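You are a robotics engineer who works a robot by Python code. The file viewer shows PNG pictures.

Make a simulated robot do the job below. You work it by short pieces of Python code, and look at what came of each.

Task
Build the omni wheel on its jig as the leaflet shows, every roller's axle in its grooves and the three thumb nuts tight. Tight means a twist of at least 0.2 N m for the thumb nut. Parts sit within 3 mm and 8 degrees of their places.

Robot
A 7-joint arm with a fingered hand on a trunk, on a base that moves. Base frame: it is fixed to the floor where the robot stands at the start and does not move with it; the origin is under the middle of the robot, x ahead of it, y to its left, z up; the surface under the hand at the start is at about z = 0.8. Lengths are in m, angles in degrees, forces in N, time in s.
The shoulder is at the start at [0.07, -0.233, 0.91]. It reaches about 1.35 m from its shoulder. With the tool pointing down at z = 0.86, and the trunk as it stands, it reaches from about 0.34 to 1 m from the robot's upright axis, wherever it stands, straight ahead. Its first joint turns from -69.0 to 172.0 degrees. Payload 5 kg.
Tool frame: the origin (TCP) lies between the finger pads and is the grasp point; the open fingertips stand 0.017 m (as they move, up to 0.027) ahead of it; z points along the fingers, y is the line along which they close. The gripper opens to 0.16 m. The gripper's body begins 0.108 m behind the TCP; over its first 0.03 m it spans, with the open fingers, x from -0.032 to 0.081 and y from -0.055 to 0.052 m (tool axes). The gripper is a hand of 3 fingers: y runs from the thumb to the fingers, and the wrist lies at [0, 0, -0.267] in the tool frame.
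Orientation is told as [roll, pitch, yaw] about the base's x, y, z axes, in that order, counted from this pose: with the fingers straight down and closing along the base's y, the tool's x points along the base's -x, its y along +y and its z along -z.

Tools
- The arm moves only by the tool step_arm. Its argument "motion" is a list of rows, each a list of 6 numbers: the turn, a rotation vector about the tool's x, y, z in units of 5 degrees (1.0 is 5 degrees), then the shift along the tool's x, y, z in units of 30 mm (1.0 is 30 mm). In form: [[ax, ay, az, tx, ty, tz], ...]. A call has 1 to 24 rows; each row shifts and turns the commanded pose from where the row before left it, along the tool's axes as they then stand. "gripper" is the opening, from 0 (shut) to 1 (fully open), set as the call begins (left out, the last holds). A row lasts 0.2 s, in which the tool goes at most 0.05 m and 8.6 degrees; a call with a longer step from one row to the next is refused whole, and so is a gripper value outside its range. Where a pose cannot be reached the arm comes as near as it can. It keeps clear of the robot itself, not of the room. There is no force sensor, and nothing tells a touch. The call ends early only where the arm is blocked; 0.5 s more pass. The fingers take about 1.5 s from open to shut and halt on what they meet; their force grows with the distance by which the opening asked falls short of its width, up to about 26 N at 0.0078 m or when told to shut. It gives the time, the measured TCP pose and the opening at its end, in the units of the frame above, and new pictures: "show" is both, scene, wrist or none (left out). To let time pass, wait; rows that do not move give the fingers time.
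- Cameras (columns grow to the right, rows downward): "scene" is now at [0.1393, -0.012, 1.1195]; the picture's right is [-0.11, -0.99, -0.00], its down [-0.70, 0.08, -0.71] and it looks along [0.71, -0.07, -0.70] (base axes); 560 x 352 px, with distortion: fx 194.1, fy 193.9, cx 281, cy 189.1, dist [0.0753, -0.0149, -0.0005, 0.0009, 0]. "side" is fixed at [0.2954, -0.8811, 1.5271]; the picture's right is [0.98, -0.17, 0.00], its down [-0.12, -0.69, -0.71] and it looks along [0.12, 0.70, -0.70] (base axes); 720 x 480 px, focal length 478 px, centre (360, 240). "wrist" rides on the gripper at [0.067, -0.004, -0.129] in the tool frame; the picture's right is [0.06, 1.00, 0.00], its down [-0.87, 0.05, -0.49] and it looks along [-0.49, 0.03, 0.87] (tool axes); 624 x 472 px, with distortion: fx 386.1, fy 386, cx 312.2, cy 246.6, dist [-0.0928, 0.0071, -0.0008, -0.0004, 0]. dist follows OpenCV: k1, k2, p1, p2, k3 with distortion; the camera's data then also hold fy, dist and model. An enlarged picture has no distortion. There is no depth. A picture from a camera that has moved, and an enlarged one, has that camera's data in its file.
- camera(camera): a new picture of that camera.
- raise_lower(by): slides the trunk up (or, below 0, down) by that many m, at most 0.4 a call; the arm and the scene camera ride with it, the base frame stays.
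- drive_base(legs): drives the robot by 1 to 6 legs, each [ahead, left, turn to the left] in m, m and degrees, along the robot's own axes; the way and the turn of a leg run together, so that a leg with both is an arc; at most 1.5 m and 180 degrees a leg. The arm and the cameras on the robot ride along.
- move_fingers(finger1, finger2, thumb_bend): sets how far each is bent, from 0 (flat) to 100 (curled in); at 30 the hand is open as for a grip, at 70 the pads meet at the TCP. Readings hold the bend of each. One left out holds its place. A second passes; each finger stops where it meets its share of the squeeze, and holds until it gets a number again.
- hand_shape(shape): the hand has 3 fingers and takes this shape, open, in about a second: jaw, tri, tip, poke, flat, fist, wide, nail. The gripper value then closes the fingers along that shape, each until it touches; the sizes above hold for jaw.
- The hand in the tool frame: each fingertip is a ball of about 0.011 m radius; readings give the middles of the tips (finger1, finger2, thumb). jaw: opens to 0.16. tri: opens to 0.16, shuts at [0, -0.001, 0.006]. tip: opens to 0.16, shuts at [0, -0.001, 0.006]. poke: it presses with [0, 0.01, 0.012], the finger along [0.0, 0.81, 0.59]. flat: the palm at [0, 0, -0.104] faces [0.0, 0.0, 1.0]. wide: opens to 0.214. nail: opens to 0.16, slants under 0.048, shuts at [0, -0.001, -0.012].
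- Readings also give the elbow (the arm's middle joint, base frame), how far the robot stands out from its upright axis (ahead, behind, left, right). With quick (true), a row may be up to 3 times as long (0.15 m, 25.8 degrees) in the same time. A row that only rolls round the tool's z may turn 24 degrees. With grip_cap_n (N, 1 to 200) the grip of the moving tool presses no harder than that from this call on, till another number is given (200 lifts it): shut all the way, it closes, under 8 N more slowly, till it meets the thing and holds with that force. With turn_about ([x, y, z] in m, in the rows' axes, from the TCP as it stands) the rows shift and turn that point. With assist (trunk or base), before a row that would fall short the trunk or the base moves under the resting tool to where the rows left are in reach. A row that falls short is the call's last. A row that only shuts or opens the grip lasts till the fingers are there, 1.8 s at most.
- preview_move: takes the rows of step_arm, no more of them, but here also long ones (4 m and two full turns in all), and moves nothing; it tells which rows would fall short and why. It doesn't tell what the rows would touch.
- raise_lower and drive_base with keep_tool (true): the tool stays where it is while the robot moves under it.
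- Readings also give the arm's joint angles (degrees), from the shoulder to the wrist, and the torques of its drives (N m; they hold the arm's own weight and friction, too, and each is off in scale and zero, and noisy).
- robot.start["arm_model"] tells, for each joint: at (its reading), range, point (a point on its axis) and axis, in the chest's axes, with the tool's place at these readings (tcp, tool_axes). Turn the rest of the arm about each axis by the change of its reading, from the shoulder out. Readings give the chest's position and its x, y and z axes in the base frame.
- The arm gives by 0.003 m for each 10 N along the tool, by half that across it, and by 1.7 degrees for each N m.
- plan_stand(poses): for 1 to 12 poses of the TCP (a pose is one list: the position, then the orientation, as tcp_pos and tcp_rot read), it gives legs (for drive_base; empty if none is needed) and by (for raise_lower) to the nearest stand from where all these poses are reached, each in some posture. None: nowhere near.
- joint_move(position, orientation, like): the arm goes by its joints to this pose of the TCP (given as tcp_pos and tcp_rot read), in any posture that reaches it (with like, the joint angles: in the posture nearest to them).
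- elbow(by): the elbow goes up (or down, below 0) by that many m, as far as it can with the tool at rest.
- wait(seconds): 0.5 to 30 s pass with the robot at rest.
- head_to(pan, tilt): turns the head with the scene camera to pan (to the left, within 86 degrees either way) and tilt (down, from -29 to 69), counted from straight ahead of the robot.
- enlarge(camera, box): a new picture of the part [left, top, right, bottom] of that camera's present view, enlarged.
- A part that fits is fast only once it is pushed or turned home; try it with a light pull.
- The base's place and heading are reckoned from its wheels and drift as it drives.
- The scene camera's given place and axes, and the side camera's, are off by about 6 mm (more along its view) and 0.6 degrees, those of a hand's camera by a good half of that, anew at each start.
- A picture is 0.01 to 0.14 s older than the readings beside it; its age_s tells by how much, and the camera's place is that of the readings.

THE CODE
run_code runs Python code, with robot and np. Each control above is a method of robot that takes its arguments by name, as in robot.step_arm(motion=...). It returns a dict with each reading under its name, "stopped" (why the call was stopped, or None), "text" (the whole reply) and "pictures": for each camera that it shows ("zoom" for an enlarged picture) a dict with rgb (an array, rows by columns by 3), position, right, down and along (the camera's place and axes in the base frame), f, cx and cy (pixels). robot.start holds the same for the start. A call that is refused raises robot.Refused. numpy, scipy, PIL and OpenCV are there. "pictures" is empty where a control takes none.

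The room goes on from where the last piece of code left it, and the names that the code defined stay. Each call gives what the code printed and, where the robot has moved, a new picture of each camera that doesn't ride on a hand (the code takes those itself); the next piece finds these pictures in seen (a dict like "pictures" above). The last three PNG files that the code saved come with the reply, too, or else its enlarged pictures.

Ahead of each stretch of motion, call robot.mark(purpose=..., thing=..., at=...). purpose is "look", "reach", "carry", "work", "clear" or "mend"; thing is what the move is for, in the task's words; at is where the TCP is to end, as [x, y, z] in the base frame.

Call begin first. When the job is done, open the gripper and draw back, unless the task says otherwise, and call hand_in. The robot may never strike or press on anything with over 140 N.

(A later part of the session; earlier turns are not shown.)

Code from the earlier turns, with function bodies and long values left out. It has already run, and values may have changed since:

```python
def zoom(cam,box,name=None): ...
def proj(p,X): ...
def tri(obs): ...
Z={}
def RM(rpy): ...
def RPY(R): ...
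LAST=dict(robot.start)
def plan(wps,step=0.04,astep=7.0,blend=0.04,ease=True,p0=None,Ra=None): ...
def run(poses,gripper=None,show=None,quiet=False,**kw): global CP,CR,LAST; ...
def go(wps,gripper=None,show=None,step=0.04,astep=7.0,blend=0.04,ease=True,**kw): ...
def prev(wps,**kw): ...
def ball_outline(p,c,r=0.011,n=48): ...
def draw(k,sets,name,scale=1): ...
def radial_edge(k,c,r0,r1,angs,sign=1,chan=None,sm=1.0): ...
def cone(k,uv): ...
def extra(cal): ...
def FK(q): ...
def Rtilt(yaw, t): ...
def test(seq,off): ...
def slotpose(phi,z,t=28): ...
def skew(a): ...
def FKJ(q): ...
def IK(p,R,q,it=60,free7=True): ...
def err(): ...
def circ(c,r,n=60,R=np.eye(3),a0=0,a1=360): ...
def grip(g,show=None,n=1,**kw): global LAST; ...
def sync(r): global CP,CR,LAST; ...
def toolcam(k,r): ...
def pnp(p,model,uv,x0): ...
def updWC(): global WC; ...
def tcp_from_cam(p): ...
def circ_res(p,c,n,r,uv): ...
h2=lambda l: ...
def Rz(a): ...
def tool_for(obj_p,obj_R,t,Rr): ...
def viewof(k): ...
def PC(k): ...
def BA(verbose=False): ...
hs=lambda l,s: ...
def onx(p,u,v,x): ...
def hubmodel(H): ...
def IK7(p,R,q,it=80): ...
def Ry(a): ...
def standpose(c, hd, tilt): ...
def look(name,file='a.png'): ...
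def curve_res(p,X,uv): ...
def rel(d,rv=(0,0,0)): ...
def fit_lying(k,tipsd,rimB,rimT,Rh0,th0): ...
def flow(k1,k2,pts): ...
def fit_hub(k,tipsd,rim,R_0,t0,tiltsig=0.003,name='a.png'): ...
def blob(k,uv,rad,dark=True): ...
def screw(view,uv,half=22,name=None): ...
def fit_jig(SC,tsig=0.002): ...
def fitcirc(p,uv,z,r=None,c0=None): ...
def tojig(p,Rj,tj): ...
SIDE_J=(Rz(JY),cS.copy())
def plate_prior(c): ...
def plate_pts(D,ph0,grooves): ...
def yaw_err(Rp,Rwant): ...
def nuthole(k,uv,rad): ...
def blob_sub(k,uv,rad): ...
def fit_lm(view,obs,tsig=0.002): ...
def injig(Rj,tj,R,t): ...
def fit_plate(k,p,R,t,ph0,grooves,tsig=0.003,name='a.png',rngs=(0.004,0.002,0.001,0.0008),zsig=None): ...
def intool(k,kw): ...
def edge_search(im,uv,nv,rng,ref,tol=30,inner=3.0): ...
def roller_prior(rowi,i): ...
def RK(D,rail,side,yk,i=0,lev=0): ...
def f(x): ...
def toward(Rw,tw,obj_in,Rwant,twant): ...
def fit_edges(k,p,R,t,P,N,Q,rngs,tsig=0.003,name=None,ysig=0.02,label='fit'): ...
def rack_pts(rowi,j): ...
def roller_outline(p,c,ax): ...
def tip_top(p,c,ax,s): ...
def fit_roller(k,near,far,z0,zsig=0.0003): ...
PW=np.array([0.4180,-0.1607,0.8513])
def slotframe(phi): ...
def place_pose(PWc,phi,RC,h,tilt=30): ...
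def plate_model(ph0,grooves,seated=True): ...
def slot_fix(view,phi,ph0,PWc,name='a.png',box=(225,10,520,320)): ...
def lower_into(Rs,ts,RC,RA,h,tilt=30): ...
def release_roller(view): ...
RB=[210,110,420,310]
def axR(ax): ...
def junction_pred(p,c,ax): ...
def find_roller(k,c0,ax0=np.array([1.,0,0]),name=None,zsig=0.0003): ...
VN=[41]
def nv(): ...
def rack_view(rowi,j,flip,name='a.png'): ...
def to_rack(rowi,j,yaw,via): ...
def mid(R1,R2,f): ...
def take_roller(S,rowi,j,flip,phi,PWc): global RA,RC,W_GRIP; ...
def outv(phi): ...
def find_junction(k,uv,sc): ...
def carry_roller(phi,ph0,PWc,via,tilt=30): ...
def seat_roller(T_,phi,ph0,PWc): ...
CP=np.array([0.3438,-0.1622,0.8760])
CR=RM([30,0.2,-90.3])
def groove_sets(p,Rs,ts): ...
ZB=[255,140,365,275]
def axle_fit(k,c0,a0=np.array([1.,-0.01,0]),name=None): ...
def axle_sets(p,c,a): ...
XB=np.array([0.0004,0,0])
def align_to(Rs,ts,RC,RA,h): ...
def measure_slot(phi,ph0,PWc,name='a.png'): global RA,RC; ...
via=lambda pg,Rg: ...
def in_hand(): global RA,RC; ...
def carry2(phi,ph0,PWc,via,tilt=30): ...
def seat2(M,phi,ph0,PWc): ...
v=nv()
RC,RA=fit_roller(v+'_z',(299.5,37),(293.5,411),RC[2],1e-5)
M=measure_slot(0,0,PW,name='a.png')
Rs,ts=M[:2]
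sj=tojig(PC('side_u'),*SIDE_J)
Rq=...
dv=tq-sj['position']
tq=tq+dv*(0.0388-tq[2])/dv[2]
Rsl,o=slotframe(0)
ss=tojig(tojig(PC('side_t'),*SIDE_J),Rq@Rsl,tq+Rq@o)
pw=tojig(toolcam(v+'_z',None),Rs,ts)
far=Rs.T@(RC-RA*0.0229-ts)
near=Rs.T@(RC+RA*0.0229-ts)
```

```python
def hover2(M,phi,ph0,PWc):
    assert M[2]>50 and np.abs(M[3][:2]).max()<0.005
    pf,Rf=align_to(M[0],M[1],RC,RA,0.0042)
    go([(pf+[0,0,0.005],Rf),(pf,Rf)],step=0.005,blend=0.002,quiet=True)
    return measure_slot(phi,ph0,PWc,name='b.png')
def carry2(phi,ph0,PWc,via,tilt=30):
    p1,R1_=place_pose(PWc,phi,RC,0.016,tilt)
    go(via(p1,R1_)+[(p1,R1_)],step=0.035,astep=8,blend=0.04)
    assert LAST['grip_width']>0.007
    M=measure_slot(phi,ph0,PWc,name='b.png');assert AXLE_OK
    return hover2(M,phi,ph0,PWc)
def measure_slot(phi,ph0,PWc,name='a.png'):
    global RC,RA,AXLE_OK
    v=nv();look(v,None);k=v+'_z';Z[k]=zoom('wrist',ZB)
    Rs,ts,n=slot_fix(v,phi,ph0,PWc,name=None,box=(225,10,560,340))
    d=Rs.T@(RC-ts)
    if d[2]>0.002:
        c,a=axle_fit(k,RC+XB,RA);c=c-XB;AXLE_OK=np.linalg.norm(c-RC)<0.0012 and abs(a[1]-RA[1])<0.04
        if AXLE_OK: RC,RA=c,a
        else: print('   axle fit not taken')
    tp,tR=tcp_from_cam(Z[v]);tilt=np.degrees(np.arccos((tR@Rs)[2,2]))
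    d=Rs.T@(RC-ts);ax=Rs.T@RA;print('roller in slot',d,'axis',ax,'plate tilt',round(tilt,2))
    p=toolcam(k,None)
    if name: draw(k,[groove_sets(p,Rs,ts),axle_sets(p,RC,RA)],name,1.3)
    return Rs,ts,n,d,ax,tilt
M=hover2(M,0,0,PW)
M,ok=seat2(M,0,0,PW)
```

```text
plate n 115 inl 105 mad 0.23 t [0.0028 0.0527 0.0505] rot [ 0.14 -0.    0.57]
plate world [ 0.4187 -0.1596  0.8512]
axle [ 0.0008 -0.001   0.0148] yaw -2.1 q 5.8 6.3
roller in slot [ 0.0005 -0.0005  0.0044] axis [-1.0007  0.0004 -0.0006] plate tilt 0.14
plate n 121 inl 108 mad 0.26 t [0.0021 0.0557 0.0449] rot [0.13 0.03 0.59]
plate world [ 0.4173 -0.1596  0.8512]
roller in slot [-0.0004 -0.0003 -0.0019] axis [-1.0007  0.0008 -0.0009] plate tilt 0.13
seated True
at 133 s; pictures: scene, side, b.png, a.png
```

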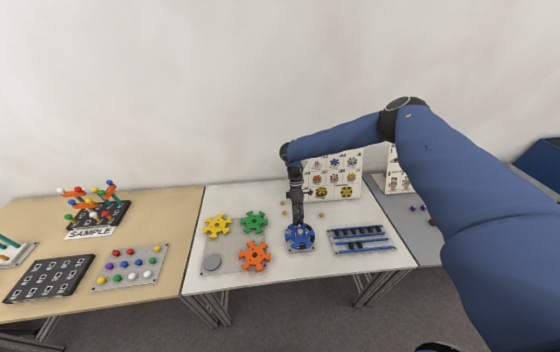

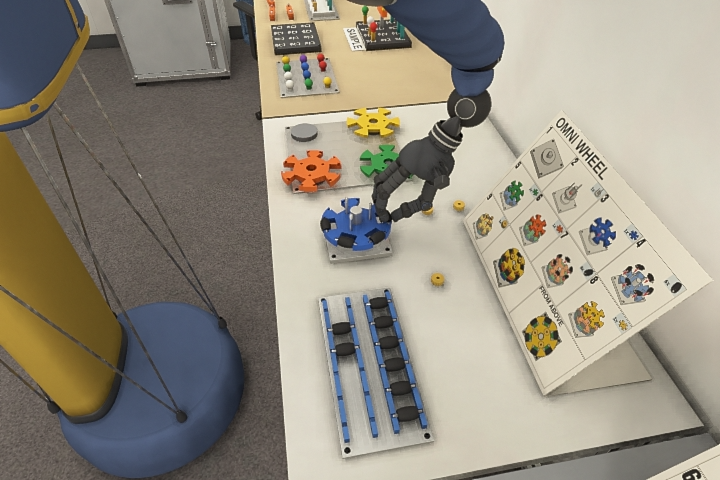

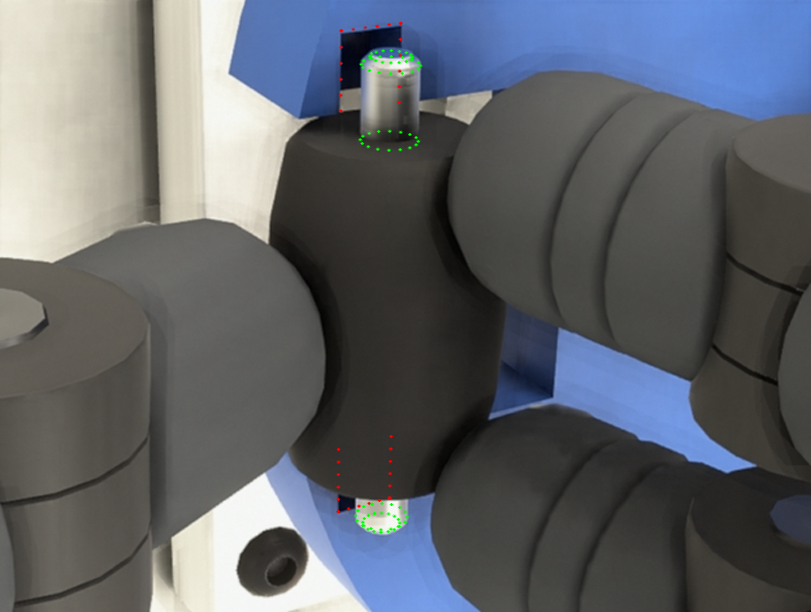

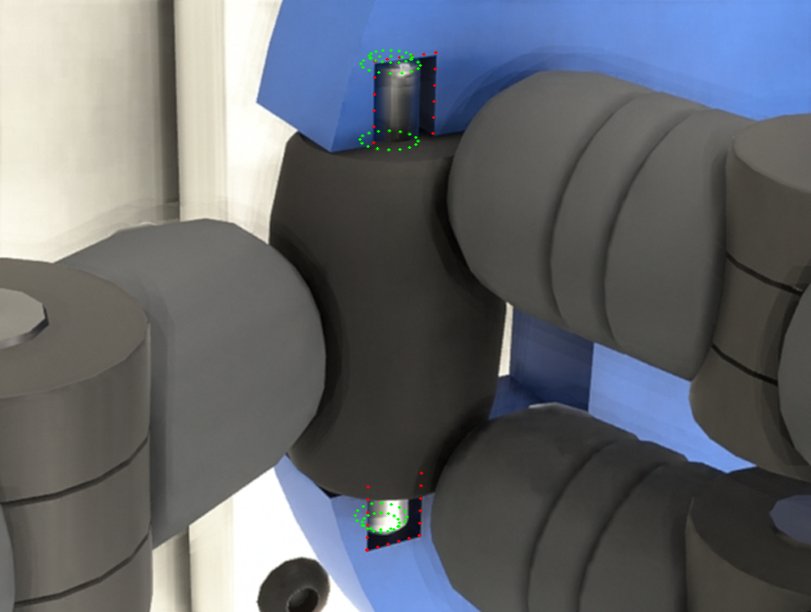

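```python
TAU=19;GR_t=np.array([0.0004,0.0008,0.0139])
def take_roller(S,rowi,j,flip,phi,PWc):
    global RC,RA,W_GRIP
    Rw,tw,cr,n=S;assert n>80 and abs(cr[0])<0.003 and abs(cr[1])<0.002
    pg,Rg=toward(Rw,tw,np.array([cr[0],cr[1],-0.001]),RM([TAU,0,0]).T,GR_t)
    go([(pg+[0,0,0.012],Rg),(pg,Rg)],step=0.012,blend=0.004,quiet=True)
    for it in range(2):
        v,Rw,tw,n=rack_view(rowi,j,flip,name=None);c=Rw@[cr[0],cr[1],-0.001]+tw;d=Rw.T@(c-GR_t);print('left to go',d)
        if n>50 and (d[2]<-0.0008 or abs(d[0])>0.0009 or abs(d[1])>0.0015) and it<1: go([(CP+CR@(Rw@[d[0],d[1],min(d[2],0)]),CR)],quiet=True)
        else: break
    r=grip(0,grip_cap_n=8)
    Z[v+'_g']=zoom('wrist',ZB);c1,a1=axle_fit(v+'_g',c)
    robot.mark(purpose='carry',thing='roller',at=[float(x) for x in place_pose(PWc,phi,c,-0.0015)[0]])
    r=go([(CP+[0,0,0.012],CR)],step=0.005);W_GRIP=r['grip_width']
    k=v+'_l';Z[k]=zoom('wrist',ZB);c2,a2=axle_fit(k,c1,a1)
    dz=np.clip((c2[0]-c1[0])/0.46,0,0.002);print('settled by',round(dz,4))
    c2,a2=axle_fit(k,c1+[0,0,dz*0.7],a2);RC,RA=c2-XB,a2
    draw(k,[axle_sets(toolcam(k,None),RC,RA)],'a.png',1.3)
    assert W_GRIP>0.007
release_roller(nv())
S=to_rack(0,4,180,lambda pg,Rg:[(CP+[0,-0.06,0.02],mid(CR,Rg,0.2)),(pg+[0.015,0.02,0.06],mid(CR,Rg,0.9))])
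take_roller(S,0,4,True,60,PW)
```

```text
t 135.0 stop None tcp [0.4942, -0.1606, 0.8922] [29.6, 0.9, 89.0] | cmd [ 0.4943 -0.1607  0.8919] [30.  1. 89.] w 0.0225 bend [64.0, 64.0, 65.0]
  tips [[0.0151, 0.0222, 0.0061], [-0.015, 0.0224, 0.0056], [0.0001, -0.0238, 0.0046]] q [90.4, 20.0, -124.4, 77.5, -73.8, 31.8, -35.1] tq [56.51, -1.03, 17.36, -1.86, -0.96, 0.53, -0.04] chest z 1.4636 elbow [0.3862, -0.3992, 1.4474]
t 138.1 stop None tcp [0.3517, -0.3926, 0.858] [18.6, 0.0, -179.4] | cmd [ 0.3503 -0.3922  0.8586] [  19.     0.  -179.6] w 0.0261 bend [63.0, 63.0, 64.0]
  tips [[0.015, 0.0233, 0.0059], [-0.0151, 0.0238, 0.006], [0.0002, -0.0249, 0.0049]] q [93.6, 43.1, -133.4, 116.6, -69.8, -21.6, -107.4] tq [41.81, -0.18, 15.39, 4.38, -1.0, -0.76, 0.17] chest z 1.4672 elbow [0.2763, -0.5979, 1.4717]
rack n 154 inl 149 mad 0.28 t [-0.0003 -0.0057  0.0379] rot [-0.07 -0.1  -0.14]
rack world off [-0.     -0.0005  0.0011]
roller [ 0.0002 -0.0063  0.0388] yaw -0.05 pitch 0.31 q 38 J [292.1 154.4] n 12 res 0.4
roller in rack [-0.0006 -0.0002 -0.0011]
rack n 88 inl 83 mad 0.31 t [0.0004 0.0004 0.013 ] rot [-0.03  0.03 -0.36]
rack world off [-0.0012 -0.0002  0.0006]
left to go [-0.0006 -0.0008 -0.0003]
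t 140.4 stop None tcp [0.3508, -0.3937, 0.834] [19.1, 0.0, 180.0] | cmd [ 0.3502 -0.3935  0.8328] [ 19.3   0.1 180. ] w 0.0099 bend [68.0, 67.0, 68.0]
  tips [[0.0145, 0.0145, 0.006], [-0.0153, 0.0171, 0.0065], [-0.0006, -0.0179, 0.0048]] q [91.2, 42.3, -133.6, 114.3, -68.6, -22.6, -107.8] tq [41.46, -1.44, 15.92, 4.07, -1.19, -0.74, 0.07] chest z 1.4671 elbow [0.2837, -0.5932, 1.4504]
axle [0.0011 0.0006 0.0139] yaw -0.24 q 7.3 5.6
t 141.7 stop None tcp [0.3502, -0.3928, 0.8456] [19.1, 0.0, 180.0] | cmd [ 0.3502 -0.3935  0.8448] [ 19.3   0.1 180. ] w 0.01 bend [68.0, 68.0, 68.0]
  tips [[0.0145, 0.0145, 0.006], [-0.0147, 0.0148, 0.0061], [0.0001, -0.0171, 0.0048]] q [90.7, 44.1, -130.3, 115.5, -71.9, -22.7, -107.7] tq [41.22, -1.22, 16.28, 5.78, -1.25, -0.63, -0.06] chest z 1.4621 elbow [0.2719, -0.6023, 1.4437]
axle [ 0.0009 -0.      0.0139] yaw -3.41 q 3.7 3.1
settled by 0.0
axle [0.001  0.0012 0.0139] yaw -7.05 q 3.6 3.5
at 142 s; pictures: scene, side, c.png, b.png, a.png
```

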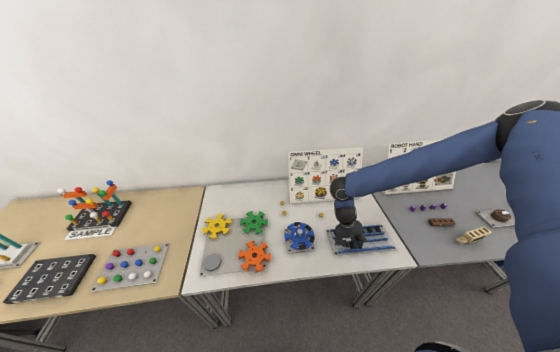

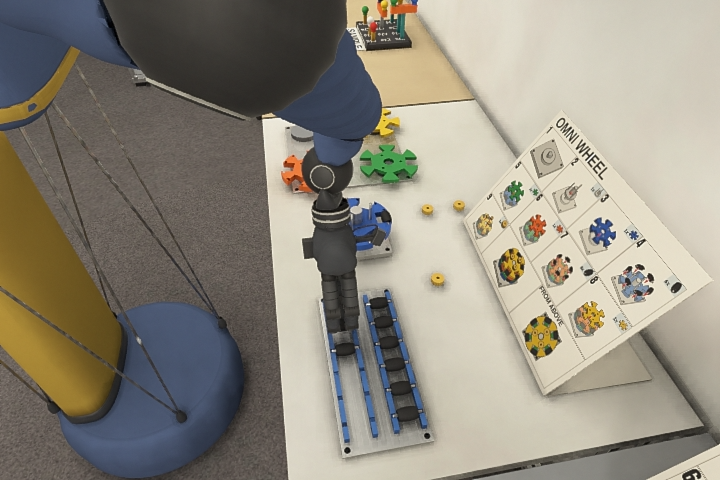

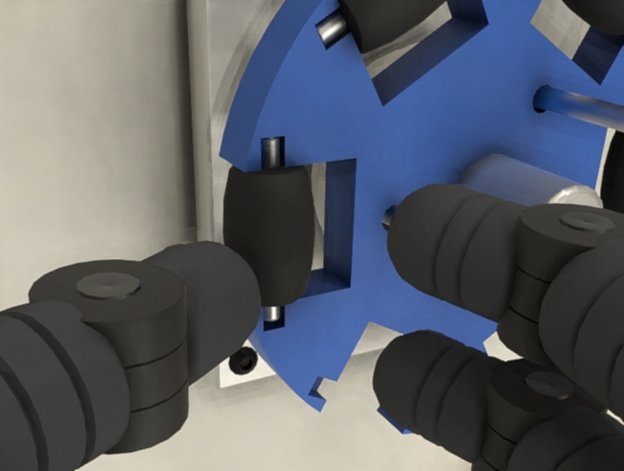

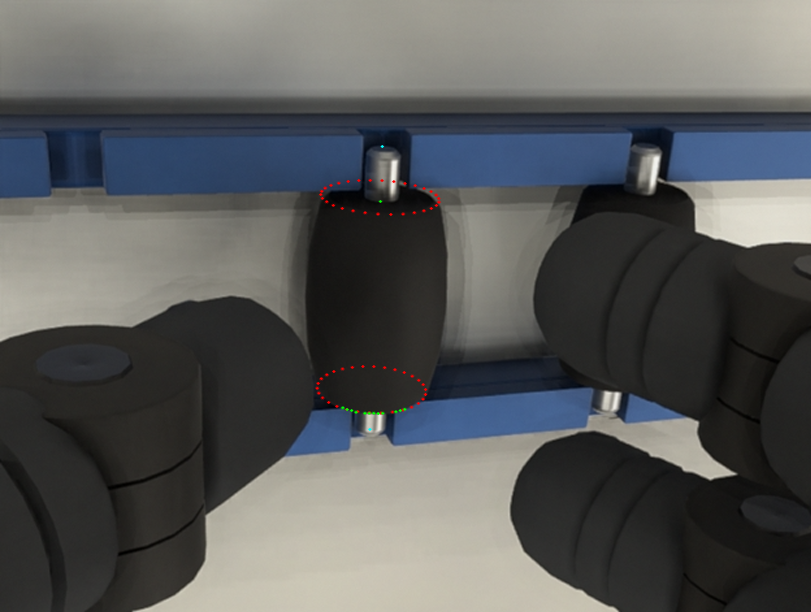

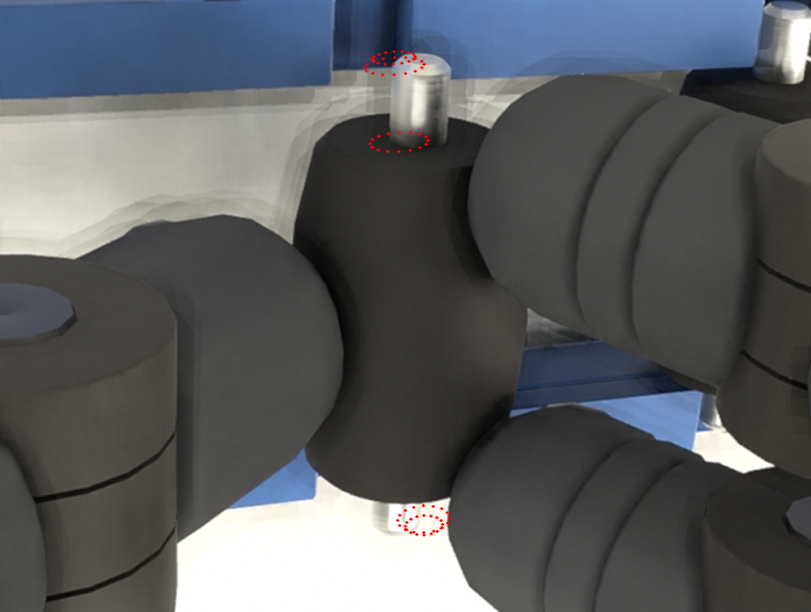

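```python
import inspect
RC,RA=fit_roller('w%d_l'%VN[0],(324,41),(303,411),0.0139,1e-5);RA[2]=0
print(RC,RA,XB,CP,RPY(CR))
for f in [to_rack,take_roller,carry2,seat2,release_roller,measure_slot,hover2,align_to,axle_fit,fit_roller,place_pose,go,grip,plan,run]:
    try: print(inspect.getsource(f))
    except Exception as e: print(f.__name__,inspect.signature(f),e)
```

```text
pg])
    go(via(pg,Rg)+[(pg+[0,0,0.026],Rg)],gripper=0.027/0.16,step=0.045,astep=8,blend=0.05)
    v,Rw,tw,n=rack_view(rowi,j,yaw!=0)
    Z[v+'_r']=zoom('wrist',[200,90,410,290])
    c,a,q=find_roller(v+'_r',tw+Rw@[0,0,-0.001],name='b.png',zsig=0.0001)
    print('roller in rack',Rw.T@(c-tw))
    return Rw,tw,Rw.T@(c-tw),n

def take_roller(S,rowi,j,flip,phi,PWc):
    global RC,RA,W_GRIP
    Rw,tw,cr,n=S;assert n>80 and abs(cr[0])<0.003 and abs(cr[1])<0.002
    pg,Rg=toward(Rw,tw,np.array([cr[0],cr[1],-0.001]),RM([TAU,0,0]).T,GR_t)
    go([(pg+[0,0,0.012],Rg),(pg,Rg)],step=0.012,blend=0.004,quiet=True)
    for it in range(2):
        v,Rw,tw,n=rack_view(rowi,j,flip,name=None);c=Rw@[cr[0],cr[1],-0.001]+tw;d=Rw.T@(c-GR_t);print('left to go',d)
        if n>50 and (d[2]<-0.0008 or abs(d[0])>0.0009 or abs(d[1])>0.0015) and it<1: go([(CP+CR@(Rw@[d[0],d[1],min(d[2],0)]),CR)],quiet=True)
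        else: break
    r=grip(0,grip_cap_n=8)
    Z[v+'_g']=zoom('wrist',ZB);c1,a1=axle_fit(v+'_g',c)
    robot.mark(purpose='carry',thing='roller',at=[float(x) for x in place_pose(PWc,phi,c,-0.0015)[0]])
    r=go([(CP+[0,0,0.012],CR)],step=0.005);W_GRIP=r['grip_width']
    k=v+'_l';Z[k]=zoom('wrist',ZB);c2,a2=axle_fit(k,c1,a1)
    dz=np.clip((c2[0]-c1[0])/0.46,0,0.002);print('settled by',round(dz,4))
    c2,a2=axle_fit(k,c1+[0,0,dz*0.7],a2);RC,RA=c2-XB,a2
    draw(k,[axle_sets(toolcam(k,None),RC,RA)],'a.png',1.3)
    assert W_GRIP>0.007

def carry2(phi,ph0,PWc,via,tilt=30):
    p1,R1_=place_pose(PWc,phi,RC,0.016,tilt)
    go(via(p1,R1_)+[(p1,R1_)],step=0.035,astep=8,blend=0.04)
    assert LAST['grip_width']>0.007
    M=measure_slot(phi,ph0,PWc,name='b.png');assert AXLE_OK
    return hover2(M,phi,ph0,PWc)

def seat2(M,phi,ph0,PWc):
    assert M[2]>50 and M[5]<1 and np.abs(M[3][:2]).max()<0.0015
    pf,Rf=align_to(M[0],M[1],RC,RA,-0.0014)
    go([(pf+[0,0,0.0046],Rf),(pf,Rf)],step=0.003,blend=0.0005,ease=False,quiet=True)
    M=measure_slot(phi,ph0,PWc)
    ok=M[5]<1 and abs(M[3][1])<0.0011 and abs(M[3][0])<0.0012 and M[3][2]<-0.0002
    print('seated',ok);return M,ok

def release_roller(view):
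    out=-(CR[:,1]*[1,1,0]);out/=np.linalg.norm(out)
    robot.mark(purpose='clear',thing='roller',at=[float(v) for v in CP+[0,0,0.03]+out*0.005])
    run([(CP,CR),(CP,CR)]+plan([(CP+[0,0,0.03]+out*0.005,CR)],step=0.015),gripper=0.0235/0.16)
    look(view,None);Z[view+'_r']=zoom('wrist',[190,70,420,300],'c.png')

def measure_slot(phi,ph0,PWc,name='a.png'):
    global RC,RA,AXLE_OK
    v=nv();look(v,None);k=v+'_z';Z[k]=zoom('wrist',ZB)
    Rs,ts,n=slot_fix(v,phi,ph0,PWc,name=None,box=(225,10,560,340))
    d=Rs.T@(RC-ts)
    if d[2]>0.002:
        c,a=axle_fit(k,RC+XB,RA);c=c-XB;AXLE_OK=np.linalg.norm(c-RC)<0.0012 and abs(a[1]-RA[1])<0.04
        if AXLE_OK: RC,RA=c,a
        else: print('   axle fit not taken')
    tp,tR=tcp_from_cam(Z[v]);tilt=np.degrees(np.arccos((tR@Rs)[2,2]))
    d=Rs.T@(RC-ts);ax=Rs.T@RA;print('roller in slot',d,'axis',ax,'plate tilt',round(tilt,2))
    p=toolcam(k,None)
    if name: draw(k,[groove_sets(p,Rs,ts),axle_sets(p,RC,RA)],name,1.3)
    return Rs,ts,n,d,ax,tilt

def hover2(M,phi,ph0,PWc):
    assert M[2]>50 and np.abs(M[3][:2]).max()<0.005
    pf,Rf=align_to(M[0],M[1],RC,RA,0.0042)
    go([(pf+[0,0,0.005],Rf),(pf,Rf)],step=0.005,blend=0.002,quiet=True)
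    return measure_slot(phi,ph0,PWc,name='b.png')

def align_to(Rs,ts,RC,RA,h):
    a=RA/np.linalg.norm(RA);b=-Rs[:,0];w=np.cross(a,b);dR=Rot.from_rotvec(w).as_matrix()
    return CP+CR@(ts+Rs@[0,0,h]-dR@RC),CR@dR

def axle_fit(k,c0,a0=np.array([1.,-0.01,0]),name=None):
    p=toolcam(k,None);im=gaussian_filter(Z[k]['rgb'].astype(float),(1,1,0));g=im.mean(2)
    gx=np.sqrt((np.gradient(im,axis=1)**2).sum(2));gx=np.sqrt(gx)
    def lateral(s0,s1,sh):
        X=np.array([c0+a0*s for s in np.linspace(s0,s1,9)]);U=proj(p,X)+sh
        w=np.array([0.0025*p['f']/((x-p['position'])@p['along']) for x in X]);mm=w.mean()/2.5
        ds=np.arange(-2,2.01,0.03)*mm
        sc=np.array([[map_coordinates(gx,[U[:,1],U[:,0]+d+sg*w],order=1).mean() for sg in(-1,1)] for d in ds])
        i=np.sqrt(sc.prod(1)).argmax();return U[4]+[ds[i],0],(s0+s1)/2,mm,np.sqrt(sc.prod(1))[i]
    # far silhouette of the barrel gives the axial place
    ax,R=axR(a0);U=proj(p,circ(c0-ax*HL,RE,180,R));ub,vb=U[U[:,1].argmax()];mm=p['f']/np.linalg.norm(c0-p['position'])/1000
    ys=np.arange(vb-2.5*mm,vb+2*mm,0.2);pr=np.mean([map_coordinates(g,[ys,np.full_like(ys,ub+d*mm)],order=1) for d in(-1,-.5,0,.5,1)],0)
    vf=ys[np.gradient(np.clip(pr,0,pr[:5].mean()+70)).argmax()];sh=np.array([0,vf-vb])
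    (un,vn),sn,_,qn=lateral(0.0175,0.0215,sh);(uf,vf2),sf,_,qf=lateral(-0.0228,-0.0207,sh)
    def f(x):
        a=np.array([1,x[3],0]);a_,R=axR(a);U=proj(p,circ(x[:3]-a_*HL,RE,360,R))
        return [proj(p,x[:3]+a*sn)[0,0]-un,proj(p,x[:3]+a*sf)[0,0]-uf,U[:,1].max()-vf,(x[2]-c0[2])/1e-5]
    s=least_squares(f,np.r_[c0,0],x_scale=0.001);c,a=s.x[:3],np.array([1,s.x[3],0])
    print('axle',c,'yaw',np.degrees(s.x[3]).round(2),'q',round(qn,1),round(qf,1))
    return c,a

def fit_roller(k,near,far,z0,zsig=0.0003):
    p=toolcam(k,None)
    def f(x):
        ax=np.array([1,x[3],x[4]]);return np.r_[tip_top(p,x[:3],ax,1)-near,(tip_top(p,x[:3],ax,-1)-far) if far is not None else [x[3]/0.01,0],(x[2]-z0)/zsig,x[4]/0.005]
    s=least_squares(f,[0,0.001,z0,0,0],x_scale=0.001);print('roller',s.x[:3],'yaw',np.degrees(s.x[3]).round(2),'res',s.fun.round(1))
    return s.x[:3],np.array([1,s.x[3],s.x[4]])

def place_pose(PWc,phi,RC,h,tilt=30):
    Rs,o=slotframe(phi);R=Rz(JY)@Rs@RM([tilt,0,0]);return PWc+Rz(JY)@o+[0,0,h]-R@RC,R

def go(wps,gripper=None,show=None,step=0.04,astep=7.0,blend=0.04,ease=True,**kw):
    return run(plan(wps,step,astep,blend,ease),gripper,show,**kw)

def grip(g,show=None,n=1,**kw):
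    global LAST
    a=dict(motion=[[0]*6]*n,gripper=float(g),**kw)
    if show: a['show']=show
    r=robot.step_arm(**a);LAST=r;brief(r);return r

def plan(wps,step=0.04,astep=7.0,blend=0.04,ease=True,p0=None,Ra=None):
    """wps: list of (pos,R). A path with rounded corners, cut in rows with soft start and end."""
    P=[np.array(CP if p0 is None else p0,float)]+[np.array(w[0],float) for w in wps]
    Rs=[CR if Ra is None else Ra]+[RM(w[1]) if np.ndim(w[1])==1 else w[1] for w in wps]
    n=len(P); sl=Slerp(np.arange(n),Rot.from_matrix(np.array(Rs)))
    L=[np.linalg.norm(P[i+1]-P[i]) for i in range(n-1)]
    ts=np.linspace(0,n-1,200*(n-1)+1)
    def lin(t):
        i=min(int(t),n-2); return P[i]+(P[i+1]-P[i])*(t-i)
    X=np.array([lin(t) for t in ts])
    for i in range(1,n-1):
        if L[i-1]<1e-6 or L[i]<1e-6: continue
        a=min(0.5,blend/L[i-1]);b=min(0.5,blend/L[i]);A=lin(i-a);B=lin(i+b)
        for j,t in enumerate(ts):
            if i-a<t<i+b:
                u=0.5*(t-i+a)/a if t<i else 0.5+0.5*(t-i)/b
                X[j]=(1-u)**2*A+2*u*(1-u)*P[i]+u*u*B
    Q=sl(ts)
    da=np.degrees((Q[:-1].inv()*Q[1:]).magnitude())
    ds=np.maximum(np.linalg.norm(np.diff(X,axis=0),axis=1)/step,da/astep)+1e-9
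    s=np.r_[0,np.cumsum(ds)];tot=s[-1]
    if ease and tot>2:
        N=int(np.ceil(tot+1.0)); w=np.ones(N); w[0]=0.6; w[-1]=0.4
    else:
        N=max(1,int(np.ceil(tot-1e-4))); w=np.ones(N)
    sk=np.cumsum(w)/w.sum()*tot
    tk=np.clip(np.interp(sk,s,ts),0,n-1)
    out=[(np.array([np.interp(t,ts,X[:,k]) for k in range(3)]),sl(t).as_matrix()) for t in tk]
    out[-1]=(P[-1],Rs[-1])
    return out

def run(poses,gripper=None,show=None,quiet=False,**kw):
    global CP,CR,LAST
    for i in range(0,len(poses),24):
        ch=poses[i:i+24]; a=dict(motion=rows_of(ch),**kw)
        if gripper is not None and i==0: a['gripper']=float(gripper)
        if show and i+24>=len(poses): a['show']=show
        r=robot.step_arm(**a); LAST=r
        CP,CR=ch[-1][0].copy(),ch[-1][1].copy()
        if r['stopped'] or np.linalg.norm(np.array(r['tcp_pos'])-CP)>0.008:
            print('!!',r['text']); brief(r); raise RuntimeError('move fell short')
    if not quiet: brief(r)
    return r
at 142 s; pictures: none, as the robot has not moved
```

```python
print(RC,RA,XB,CP,RPY(CR),PW)
k='w%d_l'%VN[0]
draw(k,[axle_sets(toolcam(k,None),RC,RA)],'a.png',1.3)
print(place_pose(PW,60,RC,0.016)[0],RPY(place_pose(PW,60,RC,0.016)[1]))
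```

```text
[0.0005 0.001  0.0139] [ 1.     -0.0037  0.    ] [0.0004 0.     0.    ] [ 0.3502 -0.3935  0.8448] [ 19.3013   0.0928 179.9739] [ 0.418  -0.1607  0.8513]
[ 0.4531 -0.0982  0.8788] [ 30.       0.     150.2994]
at 142 s; pictures: a.png
```

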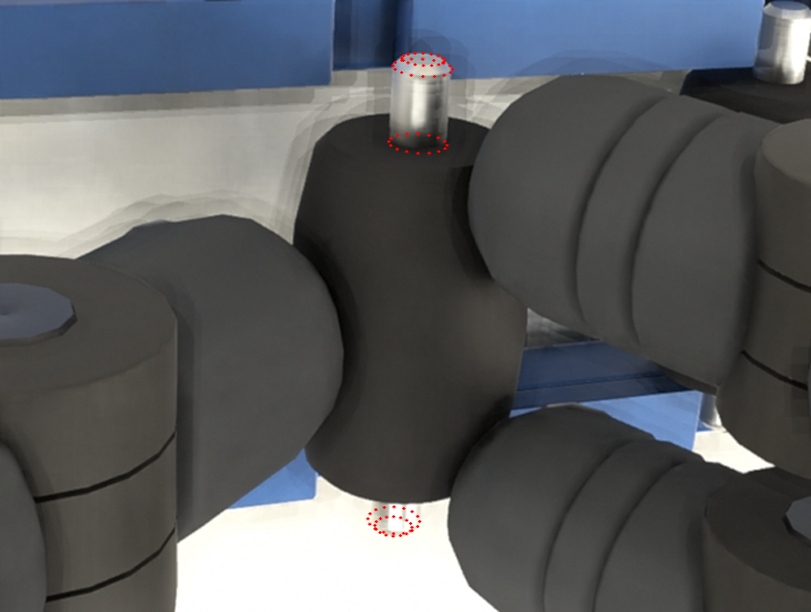

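```python
M=carry2(60,0,PW,lambda p1,R:[(CP+[0.005,0.02,0.05],mid(CR,R,0.1)),(np.array([0.395,-0.255,0.932]),mid(CR,R,0.5)),(p1+[-0.002,-0.006,0.054],mid(CR,R,0.95))])
```

```text
t 144.6 stop None tcp [0.4524, -0.0973, 0.88] [29.6, -0.2, 150.5] | cmd [ 0.4531 -0.0982  0.8788] [ 30.    0.  150.3] w 0.011 bend [68.0, 68.0, 67.0]
  tips [[0.0145, 0.0145, 0.006], [-0.0151, 0.0151, 0.0056], [0.0001, -0.0171, 0.0048]] q [95.5, 2.6, -134.6, 87.8, -74.0, 18.3, -70.9] tq [54.67, 0.45, 15.54, -1.82, -1.58, -0.14, 0.0] chest z 1.4596 elbow [0.4088, -0.2316, 1.4852]
plate n 105 inl 102 mad 0.2 t [0.0011 0.049  0.061 ] rot [0.14 0.13 0.65]
plate world [ 0.4171 -0.1596  0.853 ]
axle [0.0011 0.0011 0.0139] yaw 0.37 q 4.4 5.9
roller in slot [-0.     -0.001   0.0171] axis [-0.9999  0.0125  0.002 ] plate tilt 0.19
plate n 100 inl 94 mad 0.23 t [0.0007 0.0543 0.0489] rot [0.13 0.12 0.65]
plate world [ 0.4179 -0.1609  0.8514]
axle [0.0011 0.0007 0.0139] yaw -0.96 q 5.7 6.4
roller in slot [ 0.0001 -0.0001  0.0039] axis [-1.     -0.0159 -0.0098] plate tilt 0.18
at 146 s; pictures: scene, side, b.png
```

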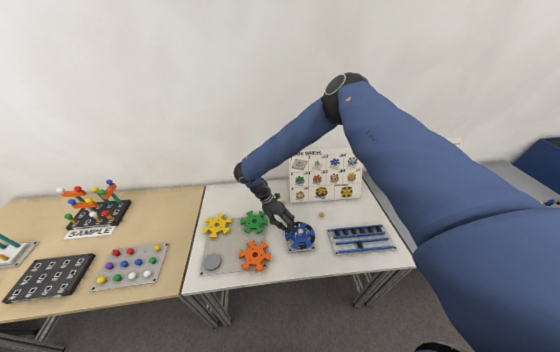

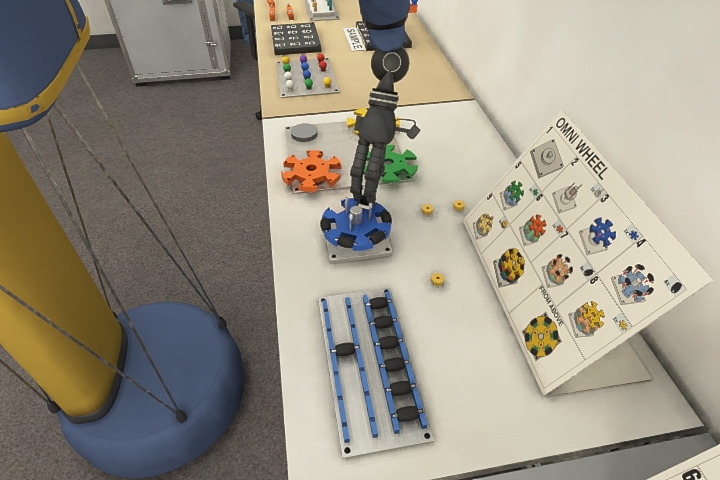

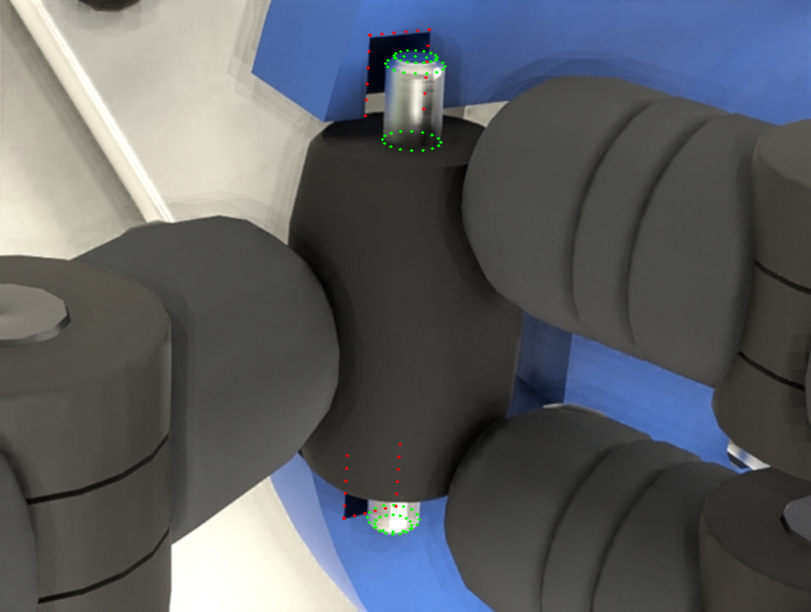

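```python
RA=np.array([1,-0.009,0])
M,ok=seat2(M,60,0,PW)
if ok: release_roller(nv())
```

```text
plate n 100 inl 94 mad 0.21 t [0.0003 0.0566 0.0449] rot [0.15 0.17 0.54]
plate world [ 0.4164 -0.1596  0.8516]
roller in slot [-0.0008 -0.     -0.001 ] axis [-1.     -0.0017  0.004 ] plate tilt 0.22
seated True
t 148.7 stop None tcp [0.4545, -0.0947, 0.893] [29.8, 0.3, 150.5] | cmd [ 0.455  -0.0949  0.8907] [ 30.    0.2 150.5] w 0.0233 bend [64.0, 65.0, 64.0]
  tips [[0.0151, 0.0215, 0.0057], [-0.016, 0.0217, 0.006], [0.0007, -0.0238, 0.0047]] q [96.1, 2.3, -134.5, 88.2, -74.3, 18.5, -70.5] tq [53.02, -0.15, 14.2, -1.05, -1.88, 0.12, -0.07] chest z 1.4633 elbow [0.4087, -0.2327, 1.4963]
at 149 s; pictures: scene, side, a.png, c.png
```

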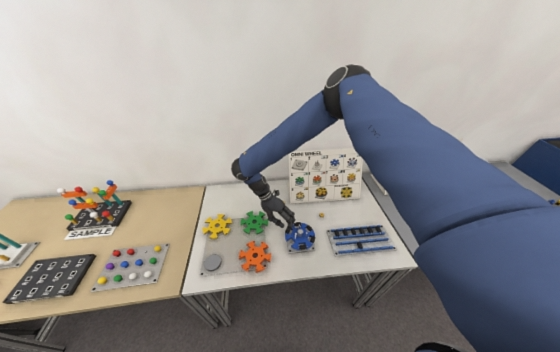

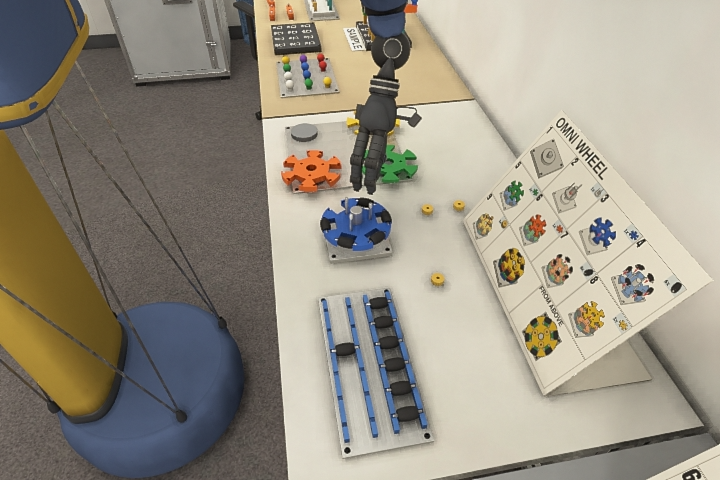

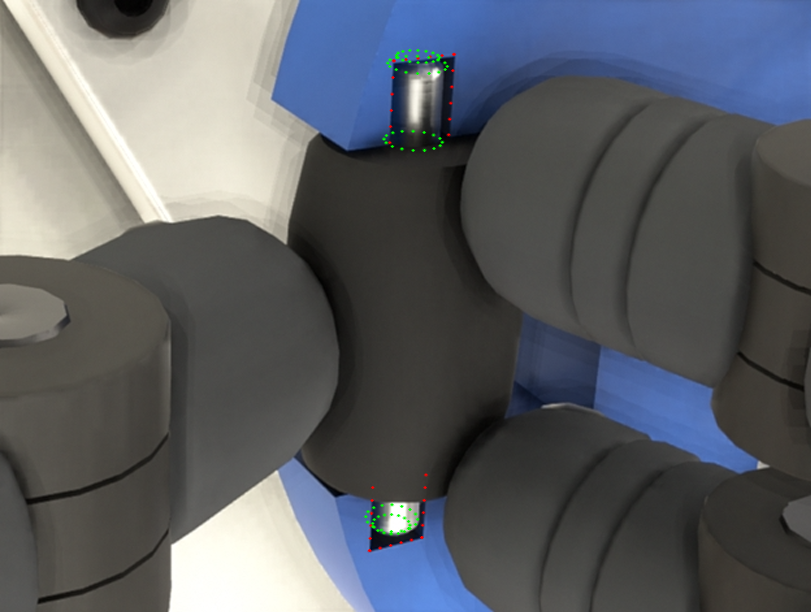

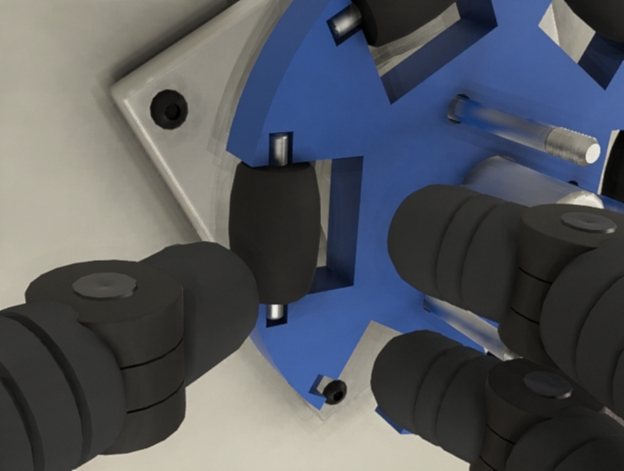

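```python
S=to_rack(0,3,180,lambda pg,Rg:[(CP+[0,0,0.04],mid(CR,Rg,0.05)),(np.array([0.405,-0.24,0.932]),mid(CR,Rg,0.5)),(pg+[0.005,0.02,0.06],mid(CR,Rg,0.92))])
```

```text
t 151.3 stop None tcp [0.3497, -0.4331, 0.8587] [18.9, 0.0, -179.4] | cmd [ 0.3506 -0.4353  0.8586] [  19.     0.  -179.6] w 0.0273 bend [63.0, 64.0, 63.0]
  tips [[0.0152, 0.0239, 0.0058], [-0.0151, 0.0241, 0.0066], [-0.0003, -0.0253, 0.0047]] q [100.5, 42.9, -144.2, 116.8, -62.0, -19.9, -110.4] tq [40.61, -4.43, 14.05, 3.93, -1.1, -0.55, 0.01] chest z 1.4625 elbow [0.2743, -0.5992, 1.5122]
rack n 151 inl 148 mad 0.29 t [ 0.0007 -0.0054  0.0383] rot [-0.13 -0.11 -0.14]
rack world off [-0.0009  0.0003  0.0002]
roller [ 0.0011 -0.0059  0.0392] yaw -0.17 pitch 0.84 q 35 J [294.2 148.3] n 11 res 0.7
roller in rack [-0.0005 -0.0001 -0.001 ]
at 151 s; pictures: scene, side, a.png, b.png
```

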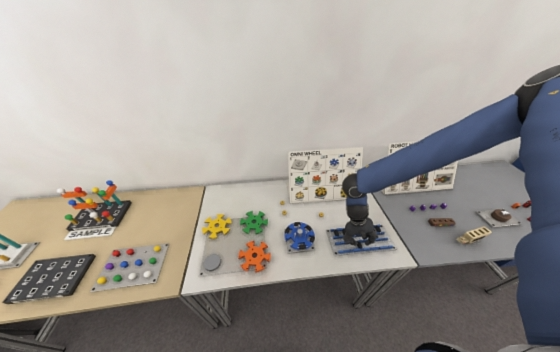

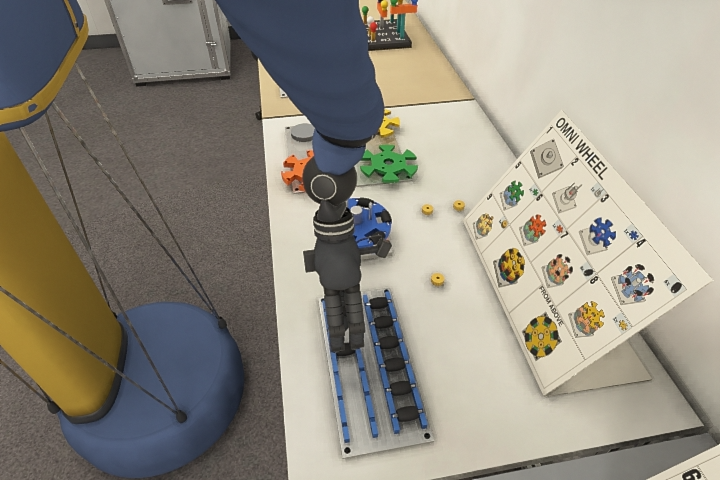

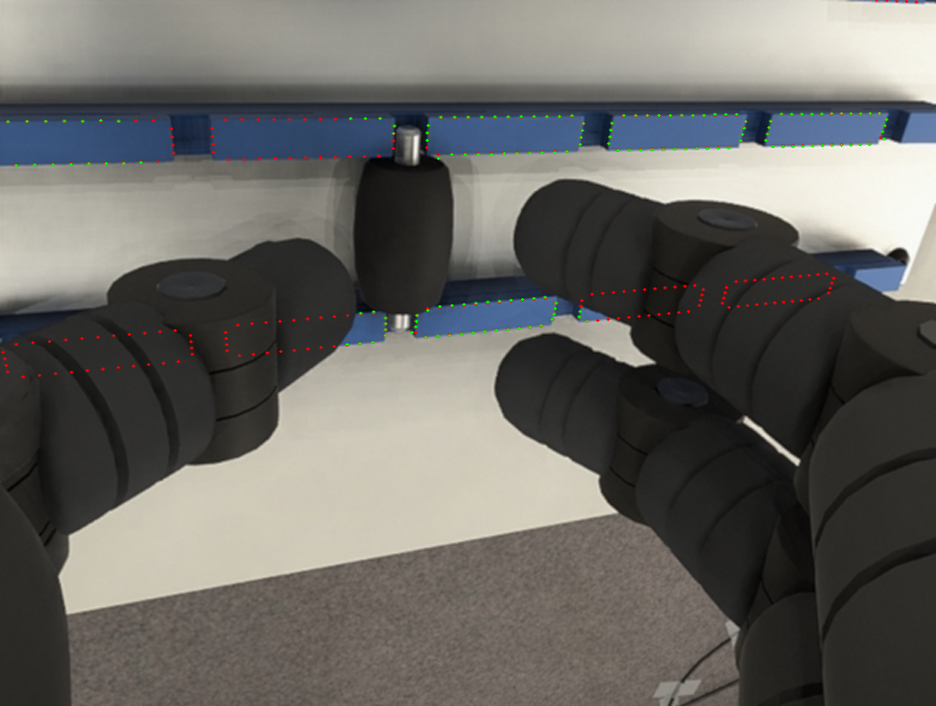

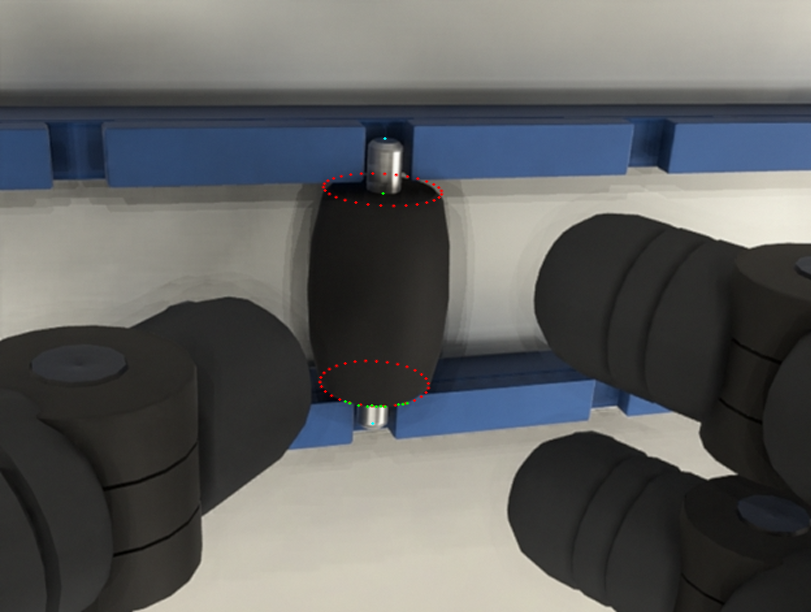

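```python
def take_roller(S,rowi,j,flip,phi,PWc):
    global RC,RA,W_GRIP
    Rw,tw,cr,n=S;assert n>80 and abs(cr[0])<0.003 and abs(cr[1])<0.002
    pg,Rg=toward(Rw,tw,np.array([cr[0],cr[1],-0.001]),RM([TAU,0,0]).T,GR_t)
    go([(pg+[0,0,0.012],Rg),(pg,Rg)],step=0.012,blend=0.004,quiet=True)
    for it in range(2):
        v,Rw,tw,n=rack_view(rowi,j,flip,name=None);c=Rw@[cr[0],cr[1],-0.001]+tw;d=Rw.T@(c-GR_t);print('left to go',d)
        if n>50 and (d[2]<-0.0008 or abs(d[0])>0.0009 or abs(d[1])>0.0015) and it<1: go([(CP+CR@(Rw@[d[0],d[1],min(d[2],0)]),CR)],quiet=True)
        else: break
    r=grip(0,grip_cap_n=8)
    Z[v+'_g']=zoom('wrist',ZB);c1,a1=axle_fit(v+'_g',c)
    robot.mark(purpose='carry',thing='roller',at=[float(x) for x in place_pose(PWc,phi,c,-0.0015)[0]])
    r=go([(CP+[0,0,0.012],CR)],step=0.005);W_GRIP=r['grip_width']
    k=v+'_l';Z[k]=zoom('wrist',ZB);c2,a2=axle_fit(k,c1,a1)
    if abs(a2[1])>0.04 or abs(c2[1]-c1[1])>0.001:
        print('  later fit not taken');c2,a2=c1,a1
    else:
        dz=np.clip((c2[0]-c1[0])/0.46,0,0.002);print('settled by',round(dz,4))
        c3,a3=axle_fit(k,c1+[0,0,dz*0.7],a2)
        if abs(a3[1])<0.04: c2,a2=c3,a3
    RC,RA=c2-XB,a2
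    draw(k,[axle_sets(toolcam(k,None),RC,RA)],'a.png',1.3)
    assert W_GRIP>0.007
take_roller(S,0,3,True,120,PW)
print(RC,RA)
```

```text
rack n 132 inl 126 mad 0.42 t [-0.0006 -0.0002  0.0136] rot [-0.11  0.01 -0.12]
rack world off [-0.0003 -0.     -0.0002]
left to go [ 0.0005 -0.0012 -0.001 ]
rack n 127 inl 121 mad 0.38 t [-0.0002  0.0015  0.0128] rot [-0.05 -0.02 -0.21]
rack world off [-0.0007  0.0004  0.    ]
left to go [0.0002 0.0002 0.0003]
t 154.0 stop None tcp [0.351, -0.4358, 0.8326] [19.3, 0.2, -179.6] | cmd [ 0.3508 -0.4359  0.8314] [  19.1    0.  -179.9] w 0.0111 bend [66.0, 66.0, 68.0]
  tips [[0.015, 0.0173, 0.0073], [-0.0149, 0.0176, 0.0067], [0.0005, -0.0181, 0.0043]] q [91.6, 46.9, -134.1, 113.6, -67.4, -24.0, -113.6] tq [36.5, -3.07, 14.36, 5.35, 0.17, -0.26, -0.06] chest z 1.4682 elbow [0.252, -0.6268, 1.4546]
axle [0.001  0.0013 0.0137] yaw 0.04 q 7.3 5.7
t 155.1 stop None tcp [0.352, -0.4352, 0.8434] [18.8, 0.3, -179.6] | cmd [ 0.3508 -0.4359  0.8434] [  19.1    0.  -179.9] w 0.0091 bend [68.0, 68.0, 67.0]
  tips [[0.0151, 0.015, 0.0074], [-0.0151, 0.0153, 0.007], [-0.0003, -0.0172, 0.0047]] q [90.2, 48.9, -130.1, 114.4, -70.6, -24.4, -114.0] tq [38.95, -0.22, 15.08, 4.25, -1.09, -0.64, -0.07] chest z 1.468 elbow [0.2381, -0.6368, 1.4463]
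axle [0.0015 0.0019 0.0137] yaw -3.55 q 4.2 4.3
  later fit not taken
[0.0006 0.0013 0.0137] [1.     0.0008 0.    ]
at 155 s; pictures: scene, side, a.png
```

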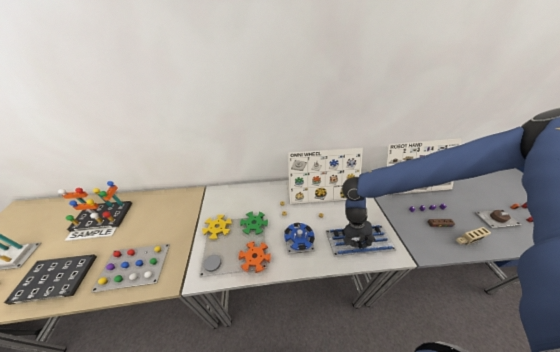

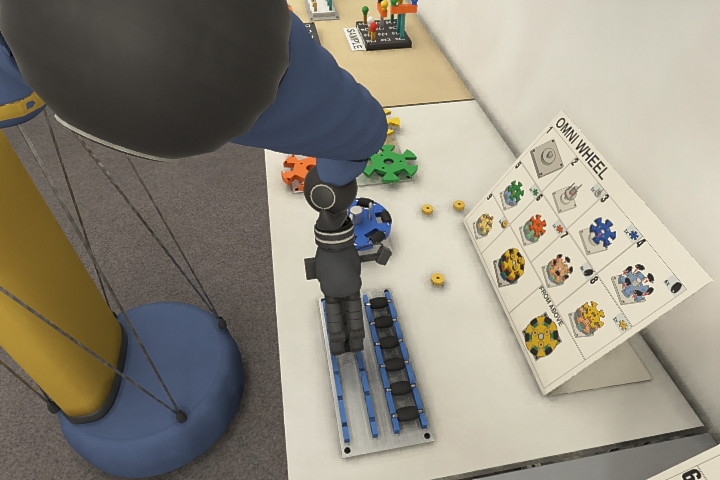

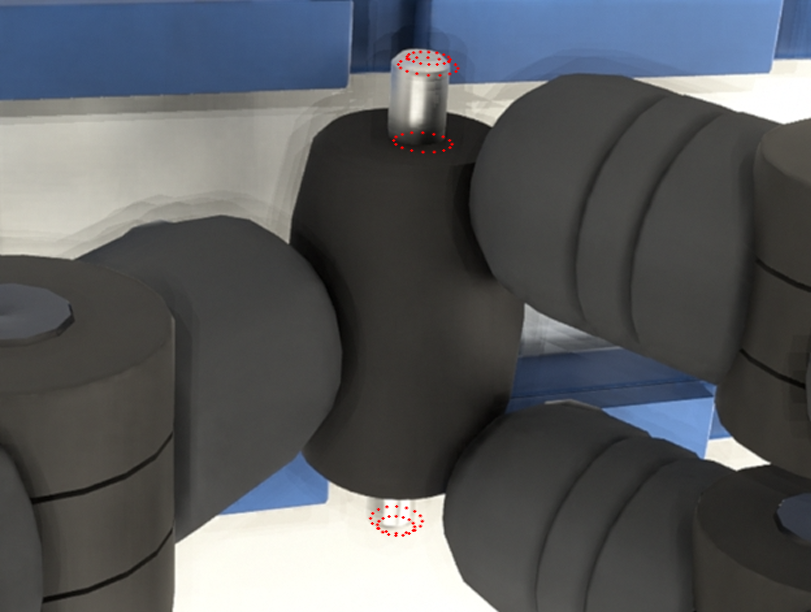

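```python
RC=RC+[0.0001,-0.0003,0.0002]
p1,R1_=place_pose(PW,120,RC,0.016);print(p1,RPY(R1_))
via=lambda p1,R:[(CP+[0.002,0.02,0.05],mid(CR,R,0.1)),(np.array([0.365,-0.255,0.93]),mid(CR,R,0.5)),(p1+[-0.002,-0.008,0.05],mid(CR,R,0.95))]
r=prev(via(p1,R1_)+[(p1,R1_)],step=0.035,astep=8,blend=0.04)
```

```text
[ 0.3812 -0.0991  0.8788] [  30.        0.     -149.7006]
13 every row is in reach
fingertips at the last pose, as now bent (base frame): [[0.402, -0.105, 0.881], [0.376, -0.12, 0.881], [0.375, -0.088, 0.867]]
at 155 s; pictures: scene, side
```

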